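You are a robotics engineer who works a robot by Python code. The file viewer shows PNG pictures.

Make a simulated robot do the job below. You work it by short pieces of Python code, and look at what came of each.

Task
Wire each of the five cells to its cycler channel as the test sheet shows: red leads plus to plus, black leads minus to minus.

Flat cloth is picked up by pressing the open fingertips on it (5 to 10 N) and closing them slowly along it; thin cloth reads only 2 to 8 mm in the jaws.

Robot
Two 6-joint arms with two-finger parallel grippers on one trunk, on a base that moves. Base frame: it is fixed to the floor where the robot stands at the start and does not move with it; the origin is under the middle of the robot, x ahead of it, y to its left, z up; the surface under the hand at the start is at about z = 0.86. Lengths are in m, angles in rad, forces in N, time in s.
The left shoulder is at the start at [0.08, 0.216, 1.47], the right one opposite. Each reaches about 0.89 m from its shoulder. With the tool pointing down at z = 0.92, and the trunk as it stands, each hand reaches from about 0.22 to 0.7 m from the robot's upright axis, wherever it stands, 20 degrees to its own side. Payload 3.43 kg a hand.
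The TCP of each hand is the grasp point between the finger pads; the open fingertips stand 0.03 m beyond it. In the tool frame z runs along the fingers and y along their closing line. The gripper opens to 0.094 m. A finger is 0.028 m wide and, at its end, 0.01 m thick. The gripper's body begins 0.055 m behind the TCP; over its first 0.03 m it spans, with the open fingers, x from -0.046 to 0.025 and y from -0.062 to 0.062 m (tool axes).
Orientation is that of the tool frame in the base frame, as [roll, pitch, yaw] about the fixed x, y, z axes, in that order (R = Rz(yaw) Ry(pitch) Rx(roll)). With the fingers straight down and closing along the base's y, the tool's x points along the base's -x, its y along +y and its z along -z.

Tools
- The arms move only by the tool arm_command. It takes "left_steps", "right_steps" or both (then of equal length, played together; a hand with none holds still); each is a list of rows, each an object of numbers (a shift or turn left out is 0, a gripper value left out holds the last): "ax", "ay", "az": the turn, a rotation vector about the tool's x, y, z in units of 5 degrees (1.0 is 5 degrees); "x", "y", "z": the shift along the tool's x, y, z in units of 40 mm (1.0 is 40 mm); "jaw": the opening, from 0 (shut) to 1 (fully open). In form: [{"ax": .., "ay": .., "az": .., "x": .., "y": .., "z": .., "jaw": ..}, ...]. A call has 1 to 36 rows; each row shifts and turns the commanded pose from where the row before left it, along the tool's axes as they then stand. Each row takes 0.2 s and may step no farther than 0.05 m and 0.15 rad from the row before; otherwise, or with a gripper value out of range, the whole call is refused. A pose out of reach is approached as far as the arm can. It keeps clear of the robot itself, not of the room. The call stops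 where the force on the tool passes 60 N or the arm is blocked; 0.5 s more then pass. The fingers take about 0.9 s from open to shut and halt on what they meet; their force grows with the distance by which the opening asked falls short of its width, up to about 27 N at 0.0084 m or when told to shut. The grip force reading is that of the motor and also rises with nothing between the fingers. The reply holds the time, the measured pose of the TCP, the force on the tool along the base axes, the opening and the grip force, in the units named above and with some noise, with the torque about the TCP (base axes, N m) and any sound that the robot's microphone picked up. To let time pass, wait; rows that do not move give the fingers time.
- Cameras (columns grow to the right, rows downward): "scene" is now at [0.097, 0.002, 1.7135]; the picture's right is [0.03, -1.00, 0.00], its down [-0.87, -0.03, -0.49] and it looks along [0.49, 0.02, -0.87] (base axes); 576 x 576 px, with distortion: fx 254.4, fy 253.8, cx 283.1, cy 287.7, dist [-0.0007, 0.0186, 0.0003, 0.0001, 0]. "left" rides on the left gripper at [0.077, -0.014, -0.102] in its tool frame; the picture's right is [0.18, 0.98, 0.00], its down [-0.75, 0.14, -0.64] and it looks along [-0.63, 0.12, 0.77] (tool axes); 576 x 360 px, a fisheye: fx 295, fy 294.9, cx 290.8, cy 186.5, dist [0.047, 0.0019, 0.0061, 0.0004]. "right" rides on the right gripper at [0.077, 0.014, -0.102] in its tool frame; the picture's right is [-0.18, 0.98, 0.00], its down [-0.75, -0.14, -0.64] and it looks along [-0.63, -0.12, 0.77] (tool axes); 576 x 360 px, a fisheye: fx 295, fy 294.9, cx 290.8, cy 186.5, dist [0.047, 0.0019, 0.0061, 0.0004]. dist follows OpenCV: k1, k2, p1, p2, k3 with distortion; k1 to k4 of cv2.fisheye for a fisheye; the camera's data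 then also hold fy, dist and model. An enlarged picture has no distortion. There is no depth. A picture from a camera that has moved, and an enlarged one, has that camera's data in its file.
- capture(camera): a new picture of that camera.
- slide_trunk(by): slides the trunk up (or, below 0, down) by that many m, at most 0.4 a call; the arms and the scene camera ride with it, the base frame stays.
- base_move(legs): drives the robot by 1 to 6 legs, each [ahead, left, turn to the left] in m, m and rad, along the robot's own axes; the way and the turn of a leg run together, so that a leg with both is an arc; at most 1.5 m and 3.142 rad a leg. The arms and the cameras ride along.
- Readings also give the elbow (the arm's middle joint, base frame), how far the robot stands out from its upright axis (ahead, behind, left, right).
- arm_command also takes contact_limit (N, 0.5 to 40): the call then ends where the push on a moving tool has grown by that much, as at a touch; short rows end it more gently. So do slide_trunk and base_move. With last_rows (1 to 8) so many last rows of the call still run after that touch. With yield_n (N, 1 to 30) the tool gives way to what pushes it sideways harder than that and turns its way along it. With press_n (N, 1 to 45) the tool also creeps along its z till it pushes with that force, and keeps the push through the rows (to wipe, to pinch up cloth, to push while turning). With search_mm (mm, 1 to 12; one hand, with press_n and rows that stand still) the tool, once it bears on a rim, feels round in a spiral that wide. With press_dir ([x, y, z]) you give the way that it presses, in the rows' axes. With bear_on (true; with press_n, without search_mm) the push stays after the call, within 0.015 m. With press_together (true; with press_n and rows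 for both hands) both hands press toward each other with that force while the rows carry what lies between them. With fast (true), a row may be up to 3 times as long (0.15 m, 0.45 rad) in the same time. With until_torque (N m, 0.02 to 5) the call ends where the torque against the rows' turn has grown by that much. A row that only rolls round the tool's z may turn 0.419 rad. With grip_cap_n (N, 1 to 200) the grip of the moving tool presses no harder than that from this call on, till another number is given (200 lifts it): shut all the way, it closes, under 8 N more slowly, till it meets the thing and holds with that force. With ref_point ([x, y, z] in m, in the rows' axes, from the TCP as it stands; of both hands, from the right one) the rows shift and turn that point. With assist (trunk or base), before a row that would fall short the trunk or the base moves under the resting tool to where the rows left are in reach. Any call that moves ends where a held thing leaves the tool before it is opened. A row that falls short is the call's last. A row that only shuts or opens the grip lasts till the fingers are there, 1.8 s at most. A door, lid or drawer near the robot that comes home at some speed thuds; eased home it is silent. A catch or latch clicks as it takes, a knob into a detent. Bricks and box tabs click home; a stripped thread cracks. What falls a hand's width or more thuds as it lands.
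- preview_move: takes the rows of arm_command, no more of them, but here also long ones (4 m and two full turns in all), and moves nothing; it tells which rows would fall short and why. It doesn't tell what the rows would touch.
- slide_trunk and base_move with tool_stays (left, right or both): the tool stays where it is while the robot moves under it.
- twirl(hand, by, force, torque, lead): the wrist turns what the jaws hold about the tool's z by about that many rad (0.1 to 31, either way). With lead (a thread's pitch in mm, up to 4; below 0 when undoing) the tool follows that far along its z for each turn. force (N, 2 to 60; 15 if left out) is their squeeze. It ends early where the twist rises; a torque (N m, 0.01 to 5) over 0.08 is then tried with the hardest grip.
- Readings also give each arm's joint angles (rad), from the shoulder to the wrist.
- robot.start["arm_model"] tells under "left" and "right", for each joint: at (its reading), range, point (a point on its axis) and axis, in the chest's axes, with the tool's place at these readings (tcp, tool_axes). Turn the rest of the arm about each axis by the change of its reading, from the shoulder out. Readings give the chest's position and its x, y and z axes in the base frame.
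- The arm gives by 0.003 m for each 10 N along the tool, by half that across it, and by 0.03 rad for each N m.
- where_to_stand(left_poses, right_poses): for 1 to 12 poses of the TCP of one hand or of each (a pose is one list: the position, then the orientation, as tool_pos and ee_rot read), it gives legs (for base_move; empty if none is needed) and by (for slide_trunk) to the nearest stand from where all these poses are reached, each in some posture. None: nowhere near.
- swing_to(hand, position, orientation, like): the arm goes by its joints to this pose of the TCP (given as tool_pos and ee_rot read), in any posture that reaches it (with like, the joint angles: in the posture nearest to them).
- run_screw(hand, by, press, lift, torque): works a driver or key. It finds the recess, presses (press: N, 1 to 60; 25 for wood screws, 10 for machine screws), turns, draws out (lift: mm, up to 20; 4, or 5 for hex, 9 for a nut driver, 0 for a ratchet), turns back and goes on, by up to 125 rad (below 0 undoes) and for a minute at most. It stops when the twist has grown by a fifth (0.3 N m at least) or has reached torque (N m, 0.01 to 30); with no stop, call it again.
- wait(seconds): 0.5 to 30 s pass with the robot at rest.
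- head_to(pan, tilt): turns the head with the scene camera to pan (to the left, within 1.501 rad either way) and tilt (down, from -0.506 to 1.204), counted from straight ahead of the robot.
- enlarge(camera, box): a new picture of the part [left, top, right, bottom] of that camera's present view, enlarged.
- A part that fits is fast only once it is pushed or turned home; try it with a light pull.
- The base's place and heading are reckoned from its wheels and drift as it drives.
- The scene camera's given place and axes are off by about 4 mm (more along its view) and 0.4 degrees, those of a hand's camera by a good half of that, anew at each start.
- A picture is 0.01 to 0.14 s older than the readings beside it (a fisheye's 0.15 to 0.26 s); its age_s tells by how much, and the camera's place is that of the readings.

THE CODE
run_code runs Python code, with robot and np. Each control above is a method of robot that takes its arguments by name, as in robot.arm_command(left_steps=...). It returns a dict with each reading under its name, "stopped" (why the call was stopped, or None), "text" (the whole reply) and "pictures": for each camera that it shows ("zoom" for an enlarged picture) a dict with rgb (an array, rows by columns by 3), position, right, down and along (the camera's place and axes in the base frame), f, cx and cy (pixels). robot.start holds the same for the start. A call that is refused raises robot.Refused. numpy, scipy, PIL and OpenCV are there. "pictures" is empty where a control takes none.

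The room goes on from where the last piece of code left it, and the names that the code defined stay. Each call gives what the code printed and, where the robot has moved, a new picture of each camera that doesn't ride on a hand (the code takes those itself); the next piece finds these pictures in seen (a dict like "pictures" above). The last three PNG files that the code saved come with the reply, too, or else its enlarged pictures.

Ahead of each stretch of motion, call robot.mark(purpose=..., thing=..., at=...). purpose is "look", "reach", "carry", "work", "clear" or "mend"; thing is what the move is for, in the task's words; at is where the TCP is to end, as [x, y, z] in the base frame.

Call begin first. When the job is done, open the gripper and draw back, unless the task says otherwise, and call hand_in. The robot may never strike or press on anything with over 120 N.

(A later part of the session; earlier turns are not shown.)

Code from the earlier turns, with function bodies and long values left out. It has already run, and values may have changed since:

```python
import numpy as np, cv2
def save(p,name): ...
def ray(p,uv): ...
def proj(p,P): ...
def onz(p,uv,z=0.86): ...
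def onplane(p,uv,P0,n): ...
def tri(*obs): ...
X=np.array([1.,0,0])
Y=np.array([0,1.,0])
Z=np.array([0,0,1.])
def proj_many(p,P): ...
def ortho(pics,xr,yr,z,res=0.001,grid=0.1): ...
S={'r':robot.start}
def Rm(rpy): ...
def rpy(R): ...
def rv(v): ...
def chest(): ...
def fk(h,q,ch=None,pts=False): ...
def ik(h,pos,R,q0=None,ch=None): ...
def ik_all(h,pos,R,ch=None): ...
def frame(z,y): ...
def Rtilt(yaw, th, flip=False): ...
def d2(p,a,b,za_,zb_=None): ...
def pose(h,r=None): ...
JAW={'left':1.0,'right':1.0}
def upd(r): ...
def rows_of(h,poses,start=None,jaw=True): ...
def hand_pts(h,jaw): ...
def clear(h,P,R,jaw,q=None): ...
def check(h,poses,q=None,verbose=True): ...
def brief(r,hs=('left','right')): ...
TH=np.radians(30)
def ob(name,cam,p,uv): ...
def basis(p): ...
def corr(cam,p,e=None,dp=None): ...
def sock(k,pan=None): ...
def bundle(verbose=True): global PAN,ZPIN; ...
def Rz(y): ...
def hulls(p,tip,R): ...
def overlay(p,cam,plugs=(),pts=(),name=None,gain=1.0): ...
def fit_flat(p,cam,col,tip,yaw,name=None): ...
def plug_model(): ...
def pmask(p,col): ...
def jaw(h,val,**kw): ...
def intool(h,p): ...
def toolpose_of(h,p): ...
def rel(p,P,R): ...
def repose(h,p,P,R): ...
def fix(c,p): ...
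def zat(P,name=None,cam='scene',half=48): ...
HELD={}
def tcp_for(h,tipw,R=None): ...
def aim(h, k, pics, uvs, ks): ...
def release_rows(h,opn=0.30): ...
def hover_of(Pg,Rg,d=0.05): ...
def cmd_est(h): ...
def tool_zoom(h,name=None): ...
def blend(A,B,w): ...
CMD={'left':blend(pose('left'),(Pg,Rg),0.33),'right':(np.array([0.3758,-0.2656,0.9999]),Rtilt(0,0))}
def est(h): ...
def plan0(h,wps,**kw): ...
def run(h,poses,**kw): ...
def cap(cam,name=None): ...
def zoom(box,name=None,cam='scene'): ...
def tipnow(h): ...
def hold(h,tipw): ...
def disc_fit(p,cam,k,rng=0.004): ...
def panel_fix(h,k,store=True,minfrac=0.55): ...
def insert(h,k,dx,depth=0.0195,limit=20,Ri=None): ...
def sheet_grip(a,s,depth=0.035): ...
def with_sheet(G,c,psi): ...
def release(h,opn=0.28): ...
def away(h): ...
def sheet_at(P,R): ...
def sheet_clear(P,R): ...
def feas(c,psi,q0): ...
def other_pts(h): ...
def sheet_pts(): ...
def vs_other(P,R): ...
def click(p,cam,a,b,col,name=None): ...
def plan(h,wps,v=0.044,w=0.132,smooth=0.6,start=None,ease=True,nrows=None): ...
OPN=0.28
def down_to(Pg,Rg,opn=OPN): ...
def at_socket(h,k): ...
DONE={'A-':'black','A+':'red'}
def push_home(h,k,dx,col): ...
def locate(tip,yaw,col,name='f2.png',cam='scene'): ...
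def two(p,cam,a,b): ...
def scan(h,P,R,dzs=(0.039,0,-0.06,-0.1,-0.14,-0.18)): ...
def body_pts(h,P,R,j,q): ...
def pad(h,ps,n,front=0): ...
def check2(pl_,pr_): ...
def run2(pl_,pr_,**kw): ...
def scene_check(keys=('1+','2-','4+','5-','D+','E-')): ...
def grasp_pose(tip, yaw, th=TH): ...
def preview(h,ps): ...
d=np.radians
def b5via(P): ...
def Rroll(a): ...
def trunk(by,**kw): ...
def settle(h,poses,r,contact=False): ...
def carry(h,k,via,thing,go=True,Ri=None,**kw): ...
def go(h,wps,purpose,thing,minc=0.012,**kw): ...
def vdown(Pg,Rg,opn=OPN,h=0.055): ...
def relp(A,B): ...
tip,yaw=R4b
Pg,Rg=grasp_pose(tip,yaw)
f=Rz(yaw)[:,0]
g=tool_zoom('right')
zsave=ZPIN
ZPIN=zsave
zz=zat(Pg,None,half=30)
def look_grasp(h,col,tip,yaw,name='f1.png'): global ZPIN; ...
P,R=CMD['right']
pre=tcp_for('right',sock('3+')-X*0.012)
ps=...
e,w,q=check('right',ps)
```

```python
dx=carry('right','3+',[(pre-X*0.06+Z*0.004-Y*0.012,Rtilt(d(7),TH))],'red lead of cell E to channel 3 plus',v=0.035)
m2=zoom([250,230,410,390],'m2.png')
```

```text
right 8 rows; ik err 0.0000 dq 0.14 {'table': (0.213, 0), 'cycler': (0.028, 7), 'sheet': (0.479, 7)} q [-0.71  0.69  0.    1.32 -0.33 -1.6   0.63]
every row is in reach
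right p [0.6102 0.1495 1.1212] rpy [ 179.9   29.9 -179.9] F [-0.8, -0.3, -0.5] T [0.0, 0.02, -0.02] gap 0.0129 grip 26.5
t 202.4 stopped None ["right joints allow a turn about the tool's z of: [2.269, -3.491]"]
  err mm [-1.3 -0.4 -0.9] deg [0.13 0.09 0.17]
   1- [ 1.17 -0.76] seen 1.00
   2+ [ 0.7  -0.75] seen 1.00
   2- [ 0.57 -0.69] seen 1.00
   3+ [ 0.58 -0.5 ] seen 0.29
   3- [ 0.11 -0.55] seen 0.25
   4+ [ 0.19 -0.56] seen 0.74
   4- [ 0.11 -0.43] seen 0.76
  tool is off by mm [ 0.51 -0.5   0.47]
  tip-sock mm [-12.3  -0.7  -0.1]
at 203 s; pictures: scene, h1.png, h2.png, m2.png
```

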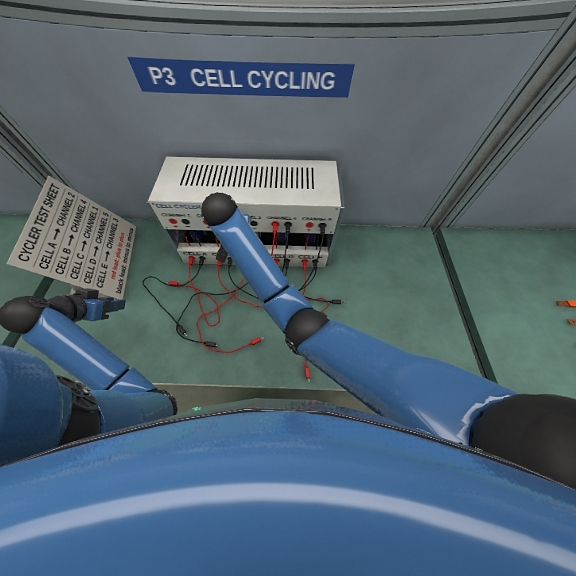

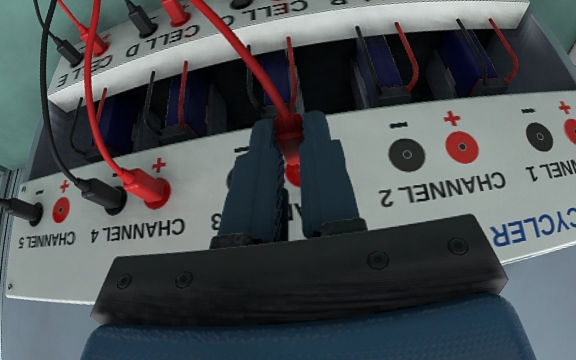

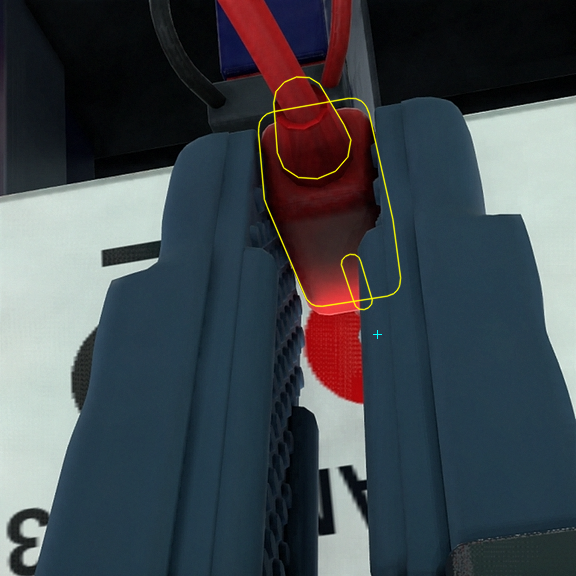

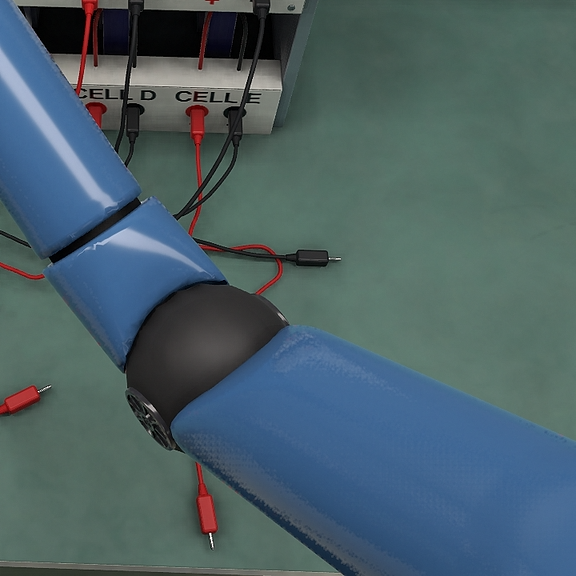

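```python
push_home('right','3+',dx+Z*0.001,'red')
B4a=click(m2,'scene',(341,259),(285,257),'black',None); B4a=locate(*B4a,'black','f1.png')
m3=cap('left','m3.png')
```

```text
right p [0.6352 0.1504 1.1219] rpy [-179.9   29.3 -179.9] F [-13.6, -1.3, -1.4] T [-0.06, 0.35, -0.02] gap 0.013 grip 27.0
t 204.4 stopped None ["right joints allow a turn about the tool's z of: [2.269, -3.491]", 'heard: snap']
  err mm [-8.8 -0.1  0.9] deg [-0.11  0.7   0.06]
  tip-sock mm [11.3  0.5 -0.7]
released: F [-0.5, 0.1, 0.0] gap 0.0262 off [-1.1  0.   0.5] []
fit scene tip [ 0.5146 -0.2116  0.8674] yaw -89.8 score 0.36
fit scene tip [ 0.5139 -0.2111  0.8674] yaw -90.5 score 0.31
at 205 s; pictures: scene, h3.png, f1.png, m3.png
```

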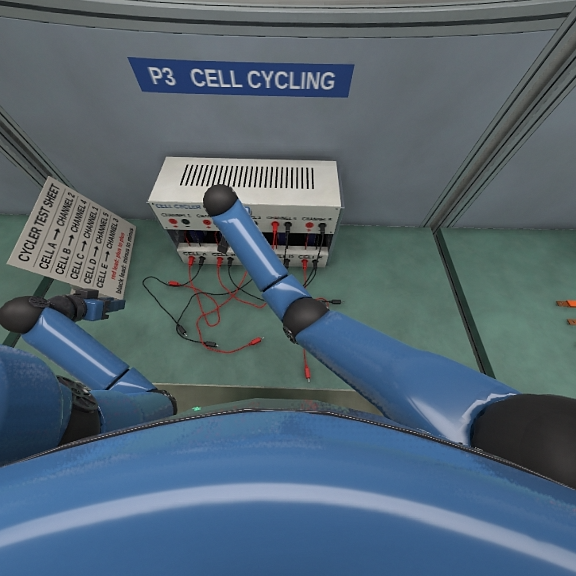

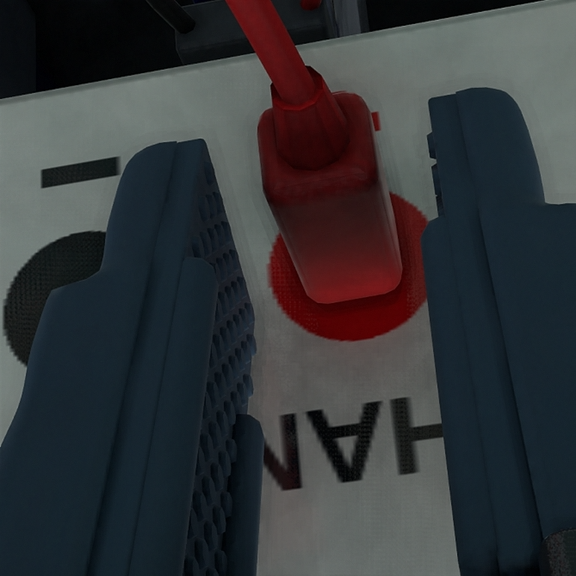

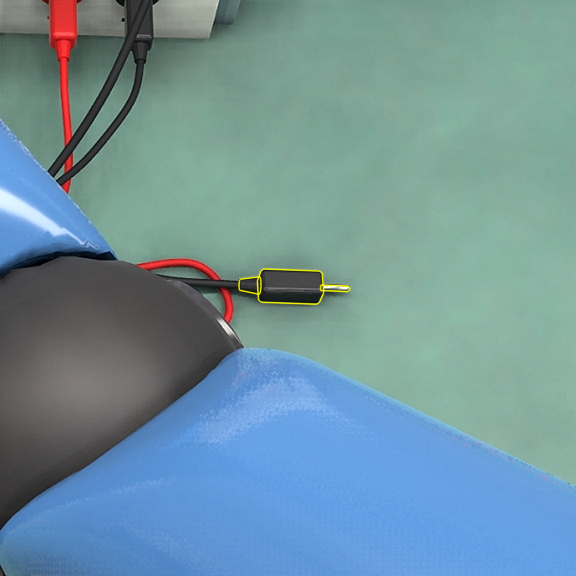

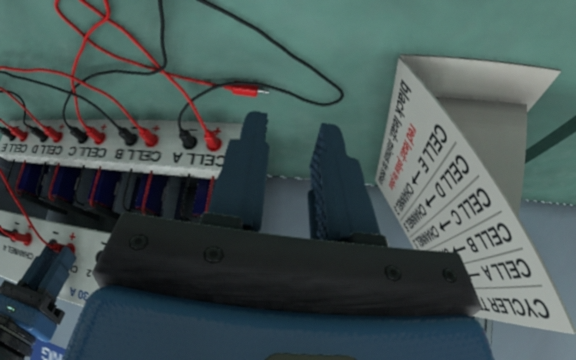

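```python
tip,yaw=B4a; Pg,Rg=grasp_pose(tip,yaw); f=Rz(yaw)[:,0]
r=go('right',away('right')+[(np.array([0.50,0.02,1.17]),Rtilt(d(-10),d(33))),(np.array([0.47,-0.19,1.08]),Rtilt(d(-50),d(32))),(Pg+f*0.085+Z*0.045,Rg,OPN)],'reach','black lead of cell E, second plug')
m2=zoom([230,215,370,355],'m2.png'); m3=zoom([0,0,200,260],'m3.png','left')
```

```text
right 17 rows; ik err 0.0000 dq 0.18 {'table': (0.047, 16), 'cycler': (0.016, 0), 'sheet': (0.488, 0)} q [-0.15  0.23  0.    1.48 -0.53 -1.78  1.64]
every row is in reach
right p [ 0.5122 -0.25    0.9398] rpy [-180.    30.3   89.8] F [1.1, 0.0, -0.7] T [0.04, 0.02, 0.01] gap 0.0262 grip 0.0
t 209.3 stopped None ["right joints allow a turn about the tool's z of: [1.222, -4.538]"]
  err mm [-1.4  0.   0.2] deg [-0.31  0.03  0.23]
at 209 s; pictures: scene, m2.png, m3.png
```

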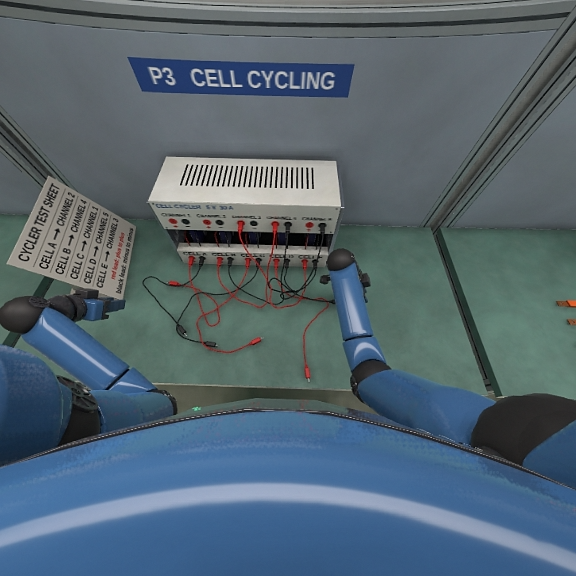

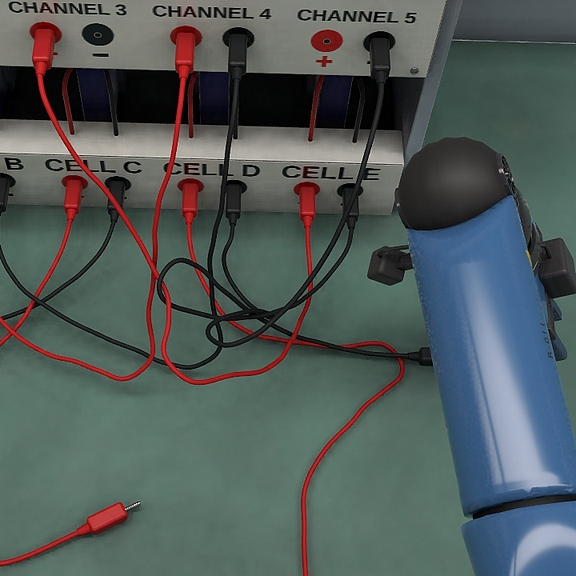

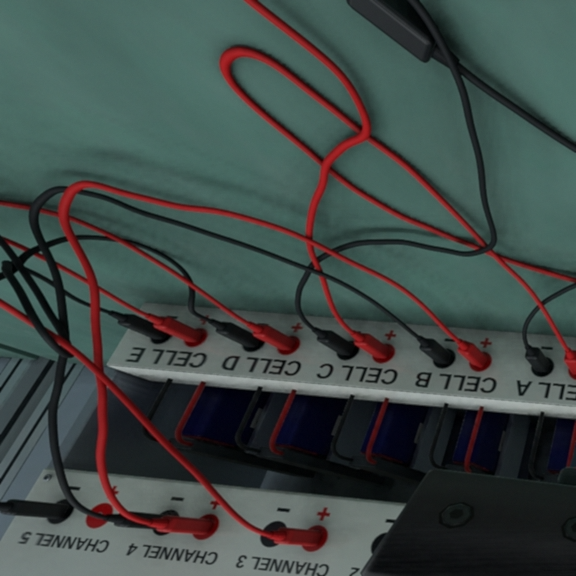

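```python
m4=zoom([262,262,322,322],'m4.png'); m5=zoom([0,0,70,190],'m5.png','left'); m6=zoom([290,275,340,325],'m6.png')
```

```text
at 209 s; pictures: m4.png, m5.png, m6.png
```

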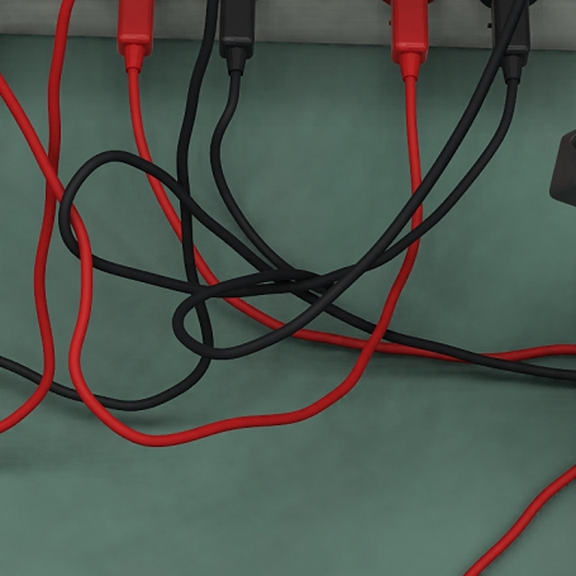

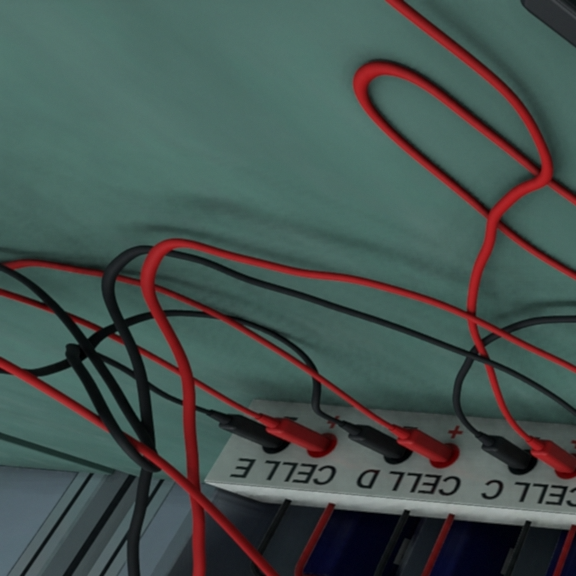

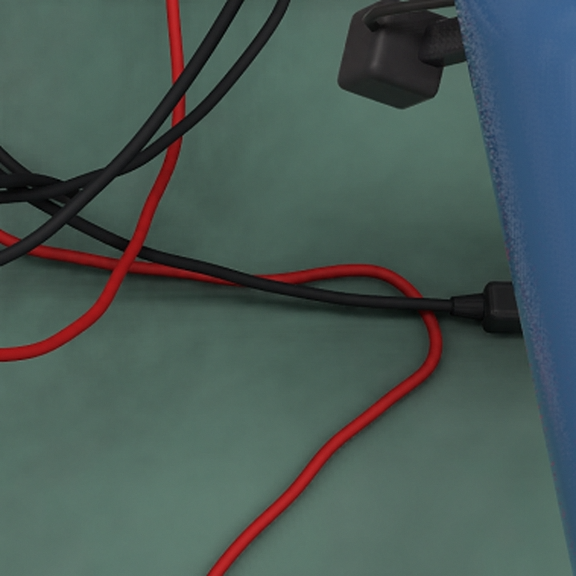

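```python
r=go('right',[(Pg+f*0.012+Z*0.03,Rg,OPN,0.7),(Pg+Z*0.012,Rg,OPN,0.4),(Pg,Rg,OPN,0.3)],'reach','black lead of cell E, second plug')
if r: look_grasp('right','black',tip,yaw); m2=zoom([250,235,360,345],'m2.png')
```

```text
right 6 rows; ik err 0.0000 dq 0.07 {'table': (0.002, 5), 'cycler': (0.09, 2), 'sheet': (0.614, 5)} q [-0.34  0.31  0.    1.24 -0.5  -1.72  1.88]
every row is in reach
right p [ 0.5147 -0.1658  0.8947] rpy [-179.9   30.    89.7] F [-0.2, -0.2, 0.3] T [0.04, 0.04, 0.04] gap 0.0262 grip 0.1
t 210.9 stopped None ["right joints allow a turn about the tool's z of: [1.047, -4.887]"]
  err mm [ 0.5 -0.8  0.1] deg [-0.02  0.13  0.06]
  dz,score,along [(2, 0.22, 10.9), (1, 0.23, 8.9), (0, 0.24, 6.8), (-1, 0.25, 4.8), (-2, 0.25, 2.7), (-3, 0.25, 0.6), (-4, 0.24, -1.4)]
  dz -2.4 along 1.9 side 1.9 yaw diff -0.2
tip in tool [-0.023   0.0017  0.0475]
  ahead of TCP 43.7, below 29.6
at 211 s; pictures: scene, f1.png, m2.png
```

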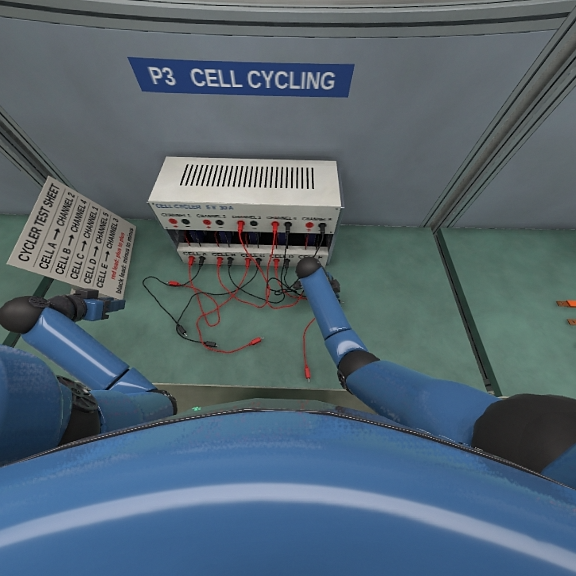

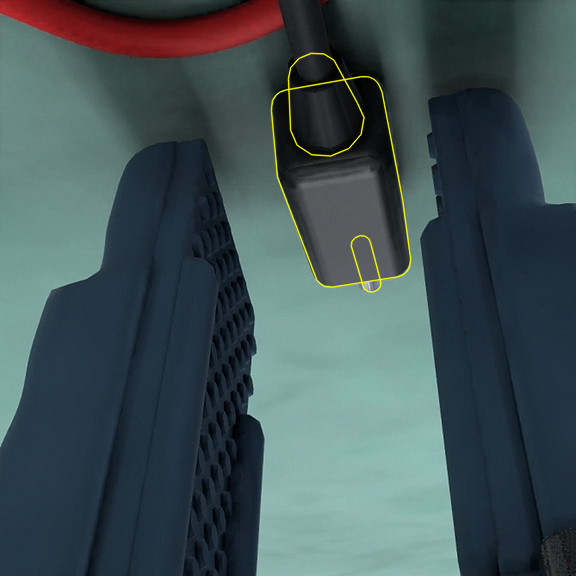

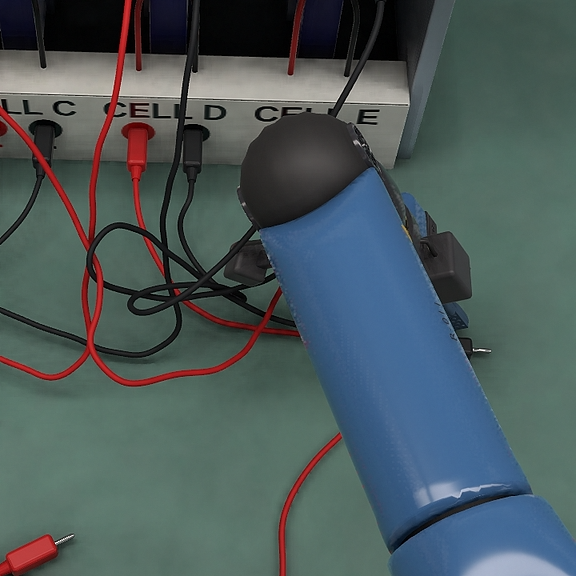

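```python
zz=zat(tip,None,half=24); overlay(zz,'scene',[(tip,Rz(yaw))],name='f2.png',gain=1.3)
print(onz(corr('scene',m2),(491,350),ZPIN),tip)
```

```text
[ 0.5146 -0.2088  0.8674] [ 0.5139 -0.2111  0.8674]
at 211 s; pictures: f2.png
```

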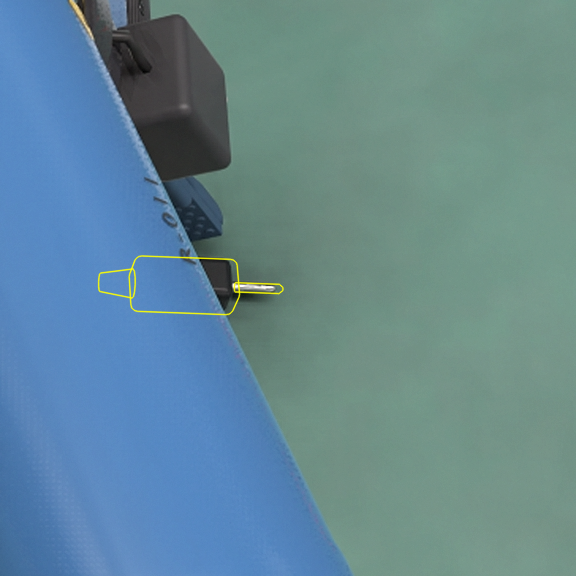

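```python
P,R=CMD['right']
r=run('right',[(P-Z*0.002-f*0.002+X*0.001,R,JAW['right'])])
look_grasp('right','black',tip-f*0.0013,yaw)
r=jaw('right',0)
P,R=CMD['right']; pre=tcp_for('right',sock('3-')-X*0.012)
robot.mark(purpose='carry',thing='black lead of cell E to channel 3 minus',at=(pre+X*0.026).tolist())
ps=plan0('right',[(P+Z*0.008+f*0.012,R,None,0.6),(P+Z*0.012+f*0.055-X*0.012,R,None,0.7),(np.array([0.46,-0.215,0.965]),Rtilt(d(-68),TH)),(np.array([0.44,-0.12,1.04]),Rtilt(d(-15),d(33)))],v=0.035,w=0.115)
e,w,q=check('right',ps)
if e<1e-3 and preview('right',ps): r=run('right',ps)
m2=zoom([230,215,370,355],'m2.png'); cap('right','h1.png');
```

```text
right p [ 0.5157 -0.1621  0.8932] rpy [-179.9   30.    89.7] F [-0.5, -0.6, -0.5] T [-0.03, 0.02, 0.01] gap 0.0262 grip 0.0
t 211.4 stopped None ["right joints allow a turn about the tool's z of: [1.047, -4.887]"]
  err mm [0.3 1.1 0.6] deg [-0.02  0.1   0.04]
  dz,score,along [(2, 0.24, 10.5), (1, 0.25, 8.4), (0, 0.26, 6.2), (-1, 0.26, 4.1), (-2, 0.27, 1.9), (-3, 0.26, -0.2), (-4, 0.25, -2.4)]
  dz -2.1 along 1.7 side 2.7 yaw diff -0.1
tip in tool [-0.0256  0.0014  0.0467]
  ahead of TCP 45.5, below 27.7
right p [ 0.5155 -0.1634  0.894 ] rpy [-179.9   30.    89.7] F [-0.1, 0.4, 0.3] T [0.01, 0.01, 0.02] gap 0.0129 grip 26.9
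t 212.6 stopped None ["right joints allow a turn about the tool's z of: [1.047, -4.887]"]
right 15 rows; ik err 0.0000 dq 0.13 {'table': (0.004, 0), 'cycler': (0.09, 0), 'sheet': (0.621, 0)} q [-0.46 -0.14  0.    2.23 -0.37 -1.63  0.61]
every row is in reach
right p [ 0.439  -0.1211  1.0392] rpy [-180.    33.1  164.7] F [0.2, 0.2, -1.0] T [-0.08, -0.03, -0.06] gap 0.0129 grip 26.6
t 216.2 stopped None ["right joints allow a turn about the tool's z of: [2.269, -3.491]", 'heard: pop']
  err mm [-1.  -1.1 -0.8] deg [-0.06 -0.11 -0.29]
at 217 s; pictures: scene, f1.png, m2.png, h1.png
```

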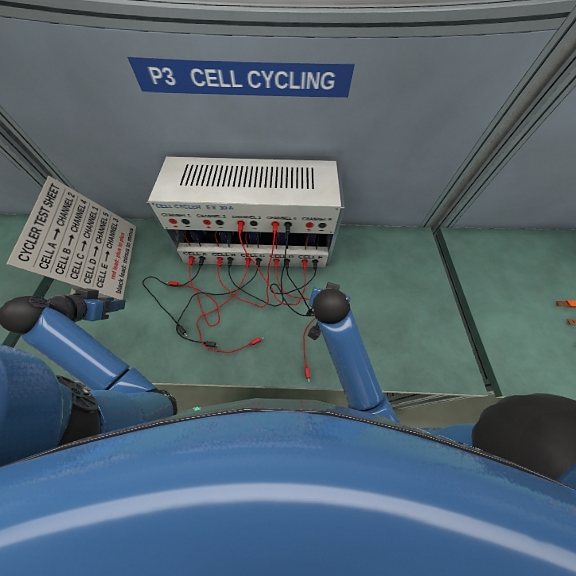

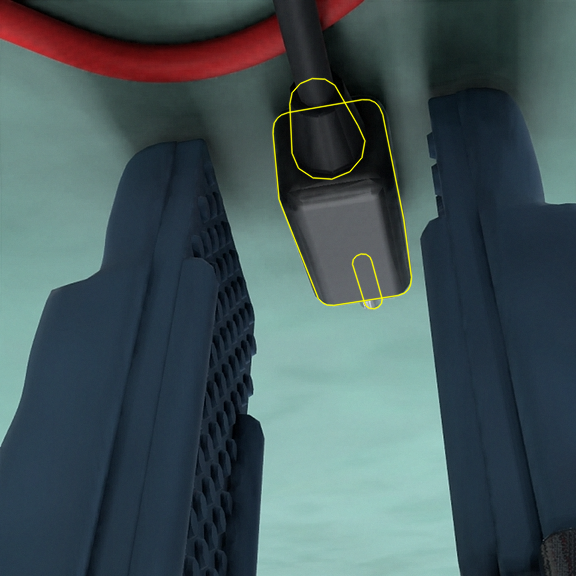

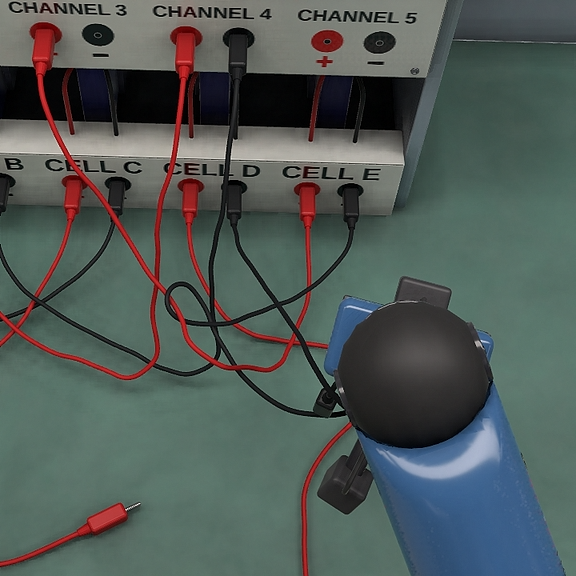

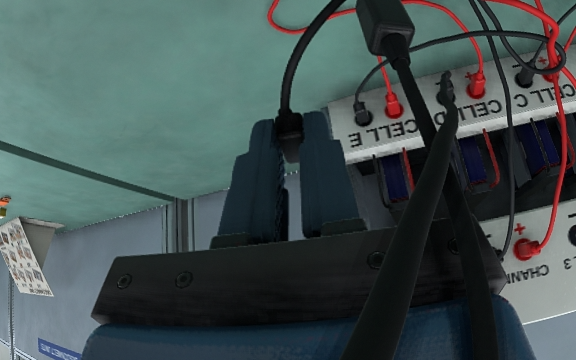

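```python
del DONE['5-']
n1=zoom([295,300,345,350],'n1.png'); n2=zoom([320,0,576,360],'n2.png','right'); hh=cap('right')
P,R=est('right')
print('plug relief',tri((corr('scene',m2),(327,397)),(corr('right',hh),(397,55))))
for uv,wd in (((378,345),55),((420,225),33),((445,140),18),((480,345),33),((447,185),24),((405,75),14)):
    o,dd=ray(corr('right',hh),uv); W=o+dd*0.004*295/wd; print(uv,W,'tool',R.T@(W-P))
print('camera',hh['position'],'root',P+R@np.array([0.035,0.014,-0.135]))
```

```text
plug relief (array([ 0.402 , -0.0679,  1.023 ]), [0.00037563578932008464, 0.0003756357893201036])
(378, 345) [ 0.3477 -0.08    1.0869] tool [ 0.0572  0.0153 -0.0938]
(420, 225) [ 0.3628 -0.0756  1.0776] tool [ 0.0511  0.0234 -0.0787]
(445, 140) [ 0.3878 -0.0657  1.0587] tool [ 0.0433  0.0395 -0.0511]
(480, 345) [ 0.361  -0.0711  1.0919] tool [ 0.0457  0.0273 -0.0923]
(447, 185) [ 0.3748 -0.0697  1.071 ] tool [ 0.0462  0.0322 -0.0677]
(405, 75) [ 0.3968 -0.0687  1.0345] tool [ 0.0486  0.039  -0.0257]
camera [ 0.3271 -0.0757  1.083 ] root [ 0.3437 -0.0802  1.1336]
at 217 s; pictures: n1.png, n2.png
```

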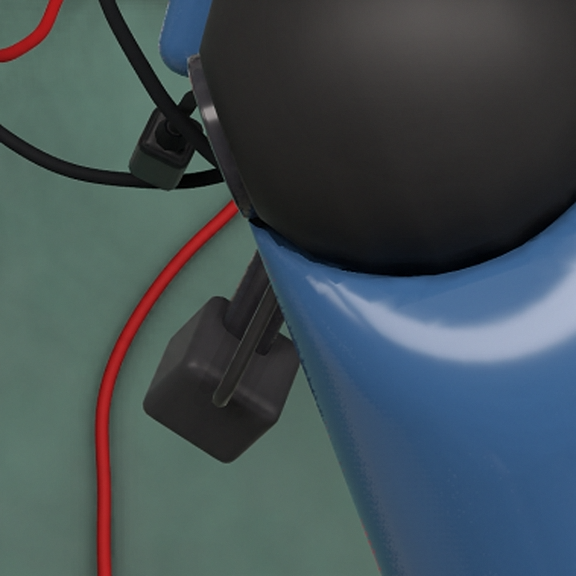

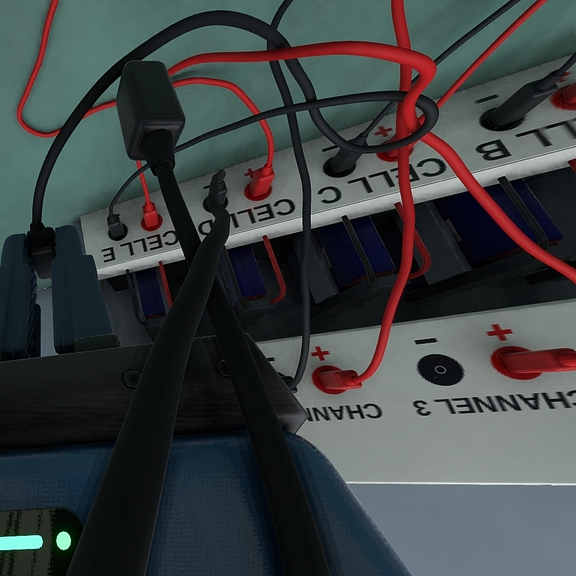

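View /workdir/runs/start0/e4.png

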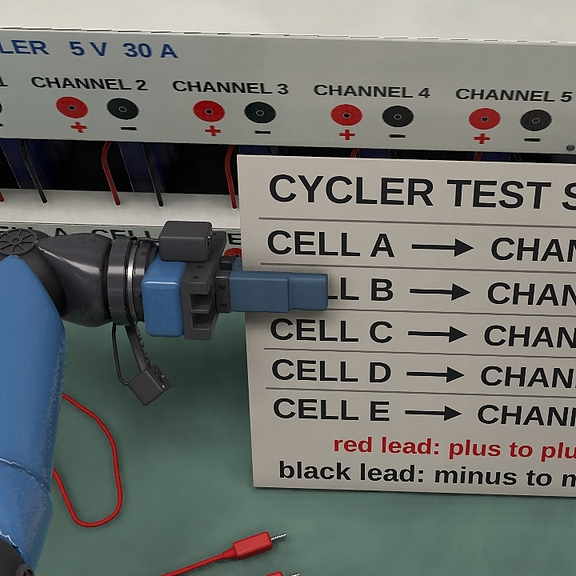

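```python
for P_,yw,th in [((0.37,0.30,1.08),-80,55),((0.37,0.28,1.06),-80,58),((0.38,0.25,1.08),-75,58),((0.36,0.22,1.06),-80,60)]:
    R_=Rtilt(d(yw),d(th)); q,e=ik('left',np.array(P_),R_); pp=repose('left',dict(hh),np.array(P_),R_)
    print(P_,yw,th,q.round(2),round(e,4),proj(pp,[0.335,-0.078,1.115]).round(),proj(pp,[0.335,-0.15,0.97]).round())
```

```text
(0.37, 0.3, 1.08) -80 55 [ 0.75 -0.08  0.    2.04  1.09 -2.01 -1.53] 0.0609 [206. 175.] [217.  97.]
(0.37, 0.28, 1.06) -80 58 [ 0.72 -0.09  0.    1.99  1.11 -2.01 -1.56] 0.0474 [206. 177.] [217.  94.]
(0.38, 0.25, 1.08) -75 58 [ 0.66 -0.1   0.    2.08  1.14 -2.01 -1.4 ] 0.0254 [181. 164.] [194.  76.]
(0.36, 0.22, 1.06) -80 60 [ 0.61 -0.17  0.    2.07  1.14 -2.01 -1.48] 0.0243 [213. 176.] [225.  82.]
at 217 s; pictures: none, as the robot has not moved
```

```python
for P_,yw,th in [((0.42,0.24,1.06),-55,50),((0.42,0.22,1.06),-60,55),((0.40,0.20,1.04),-65,55),((0.42,0.26,1.08),-55,55)]:
    R_=Rtilt(d(yw),d(th)); q,e=ik('left',np.array(P_),R_); pp=repose('left',dict(hh),np.array(P_),R_)
    print(P_,yw,th,q.round(2),round(e,4),proj(pp,[0.335,-0.078,1.115]).round(),proj(pp,[0.335,-0.15,0.97]).round(),pp['position'])
```

```text
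(0.42, 0.24, 1.06) -55 50 [ 0.55 -0.13  0.    2.15  0.91 -1.81 -1.18] 0.0 [ 67. 196.] [84. 94.] [0.3353 0.3365 1.0666]
(0.42, 0.22, 1.06) -60 55 [ 0.53 -0.13  0.    2.11  1.   -1.81 -1.24] 0.0 [ 91. 184.] [106.  79.] [0.344  0.3236 1.0554]
(0.4, 0.2, 1.04) -65 55 [ 0.51 -0.18  0.    2.09  1.   -1.82 -1.33] 0.0 [124. 204.] [138.  97.] [0.3333 0.3098 1.0354]
(0.42, 0.26, 1.08) -55 55 [ 0.65 -0.09  0.    2.13  1.02 -1.86 -1.19] 0.0 [ 72. 164.] [86. 67.] [0.3353 0.3566 1.0754]
at 217 s; pictures: none, as the robot has not moved
```

```python
LK=(np.array([0.41,0.21,1.06]),Rtilt(d(-64),d(56)))
ps=plan0('left',[LK]); check2(ps,pad('right',[],len(ps)))
r=go('left',[LK],'look','cable caught on the right hand')
cap('left','n1.png'); n2=zat([0.35,-0.078,1.09],'n2.png','left',half=60); n3=zat([0.335,-0.078,1.115],'n3.png','left',half=30)
```

```text
arm to arm min 0.218 at 8
left 9 rows; ik err 0.0000 dq 0.09 {'table': (0.148, 0), 'cycler': (0.21, 8), 'sheet': (0.166, 0)} q [ 0.53 -0.14  0.    2.11  1.03 -1.85 -1.27]
every row is in reach
left p [0.411  0.2094 1.0594] rpy [-179.8   56.1  116. ] F [0.6, -0.5, 0.6] T [0.0, -0.01, 0.01] gap 0.0258 grip 0.1
t 218.8 stopped None ["left joints allow a turn about the tool's z of: [1.745, -4.189]"]
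  err mm [ 1.  -0.6 -0.6] deg [-0.13  0.06 -0.15]
at 219 s; pictures: scene, n1.png, n2.png, n3.png
```

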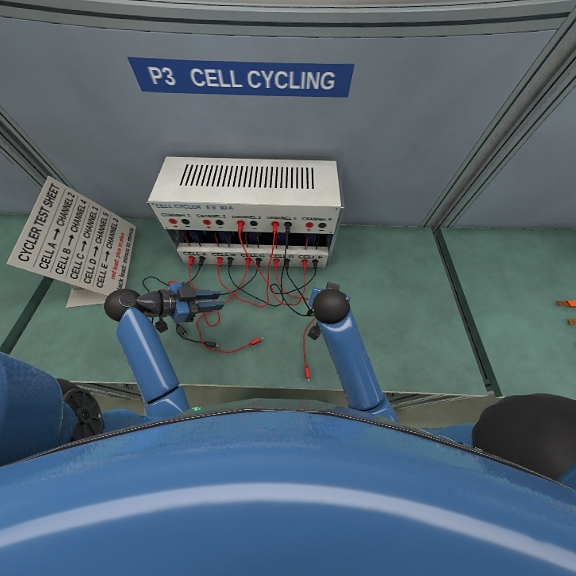

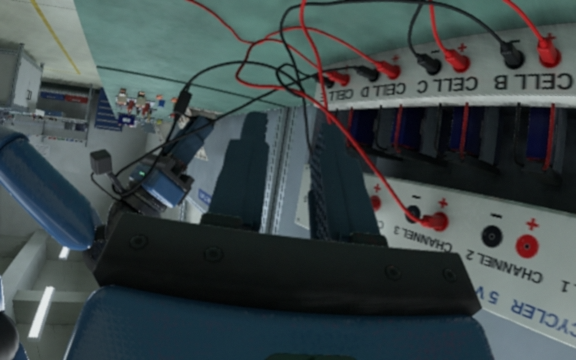

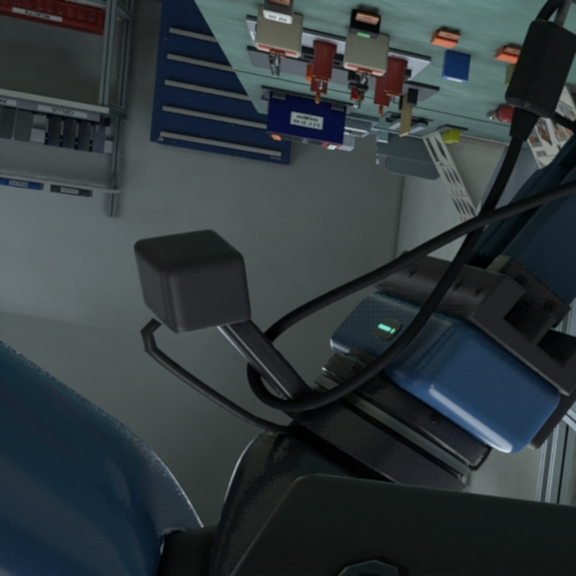

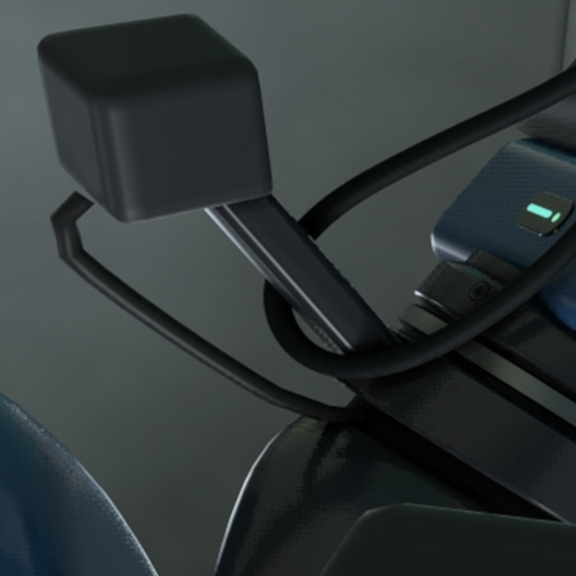

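```python
SH=np.array([0.08,-0.2156])
def inplane(r_,zw,th,hd=30):
    R_=Rtilt(d(hd),d(th)); W=np.r_[SH+r_*np.array([np.cos(d(hd)),np.sin(d(hd))]),zw]; return W+R_[:,2]*0.205,R_
P,R=CMD['right']; print('wrist now',P-R[:,2]*0.205)
wps=[(P+np.array([0.012,0.01,0.012]),Rtilt(d(-2),d(50))),inplane(0.225,1.13,70),inplane(0.225,1.07,86),inplane(0.225,1.00,102)]
ps=plan0('right',wps,v=0.03,w=0.11); q=np.array(S['r']['right_joint angles'])
for P_,R_,j in ps:
    q,e=ik('right',P_,R_,q); b=P_+R_@np.array([0.04,0.014,-0.14]); print(P_.round(3),q.round(2),round(e,4),'bight',b.round(3),'to D- %.3f'%np.linalg.norm(b-[0.622,0.002,0.9]),'table %.3f'%clear('right',P_,R_,j,q)['table'])
preview('right',ps); check2(pad('left',[],len(ps)),ps)
```

```text
wrist now [ 0.3319 -0.0912  1.2117]
[ 0.441 -0.119  1.042] [-0.47 -0.16  0.    2.24 -0.38 -1.58  0.6 ] 0.0 bight [ 0.334 -0.08   1.132] to D- 0.379 table 0.149
[ 0.445 -0.116  1.045] [-0.48 -0.2   0.    2.25 -0.4  -1.46  0.57] 0.0 bight [ 0.328 -0.083  1.126] to D- 0.381 table 0.153
[ 0.448 -0.113  1.048] [-0.48 -0.24  0.    2.26 -0.41 -1.34  0.54] 0.0 bight [ 0.323 -0.087  1.119] to D- 0.381 table 0.157
[ 0.45  -0.107  1.051] [-0.49 -0.28  0.    2.26 -0.41 -1.22  0.51] 0.0 bight [ 0.319 -0.089  1.112] to D- 0.381 table 0.161
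[ 0.45  -0.094  1.053] [-0.5  -0.31  0.    2.26 -0.39 -1.1   0.47] 0.0 bight [ 0.314 -0.088  1.105] to D- 0.381 table 0.164
[ 0.449 -0.077  1.054] [-0.51 -0.33  0.    2.25 -0.35 -0.99  0.43] 0.0 bight [ 0.309 -0.084  1.099] to D- 0.380 table 0.162
[ 0.447 -0.061  1.056] [-0.52 -0.35  0.    2.23 -0.31 -0.88  0.37] 0.0 bight [ 0.307 -0.08   1.092] to D- 0.378 table 0.156
[ 0.445 -0.044  1.057] [-0.53 -0.36  0.    2.21 -0.25 -0.78  0.29] 0.0 bight [ 0.306 -0.077  1.086] to D- 0.375 table 0.150
[ 0.444 -0.027  1.058] [-0.53 -0.36  0.    2.19 -0.16 -0.68  0.19] 0.0 bight [ 0.306 -0.073  1.079] to D- 0.370 table 0.144
[ 0.443 -0.013  1.059] [-0.53 -0.37  0.    2.15 -0.07 -0.57  0.07] 0.0 bight [ 0.308 -0.069  1.07 ] to D- 0.364 table 0.137
[ 0.445 -0.006  1.059] [-0.53 -0.37  0.    2.1  -0.02 -0.42  0.02] 0.0 bight [ 0.312 -0.066  1.057] to D- 0.354 table 0.127
[ 0.449 -0.003  1.057] [-0.53 -0.37  0.    2.03 -0.02 -0.25  0.02] 0.0 bight [ 0.316 -0.063  1.04 ] to D- 0.342 table 0.114
[ 0.451 -0.002  1.054] [-0.53 -0.37  0.    1.95 -0.07 -0.07  0.07] 0.0 bight [ 0.321 -0.06   1.022] to D- 0.331 table 0.100
[ 0.45  -0.002  1.05 ] [-0.53 -0.36  0.    1.86  0.04  0.12 -0.04] 0.0 bight [ 0.324 -0.059  1.003] to D- 0.321 table 0.085
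[ 0.449 -0.002  1.045] [-0.53 -0.34  0.    1.76  0.02  0.3  -0.02] 0.0 bight [ 0.328 -0.056  0.984] to D- 0.311 table 0.068
[ 0.449 -0.003  1.043] [-0.53 -0.33  0.    1.71  0.01  0.4  -0.01] 0.0 bight [ 0.33  -0.055  0.974] to D- 0.307 table 0.060
every row is in reach
arm to arm min 0.149 at 12
at 219 s; pictures: scene
```

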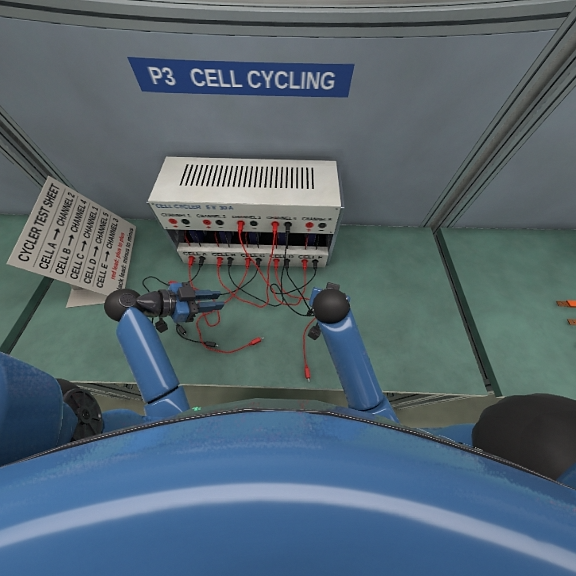

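```python
import inspect
print(CMD['right'], CMD['left'], JAW, HELD, DONE)
cap('scene','s.png'); cap('left','l.png'); cap('right','r.png')
```

```text
(array([ 0.4397, -0.1203,  1.0398]), array([[-0.8096,  0.2601,  0.5263],
       [ 0.218 ,  0.9656, -0.1418],
       [-0.5451, -0.0001, -0.8384]])) (array([0.4103, 0.2098, 1.0598]), array([[-0.245 ,  0.8991,  0.3628],
       [ 0.5023,  0.4378, -0.7457],
       [-0.8293, -0.0005, -0.5589]])) {'left': 0.28, 'right': 0} {'left': array([-0.0243,  0.    ,  0.0463]), 'right': array([-0.0256,  0.    ,  0.0467])} {'A-': 'black', 'A+': 'red', 'C-': 'black', 'C+': 'red', 'D+': 'red', 'D-': 'black', 'B-': 'black', '4-': 'black', 'B+': 'red', '4+': 'red', 'E+': 'red', 'E-': 'black', '3+': 'red'}
at 219 s; pictures: s.png, l.png, r.png
```

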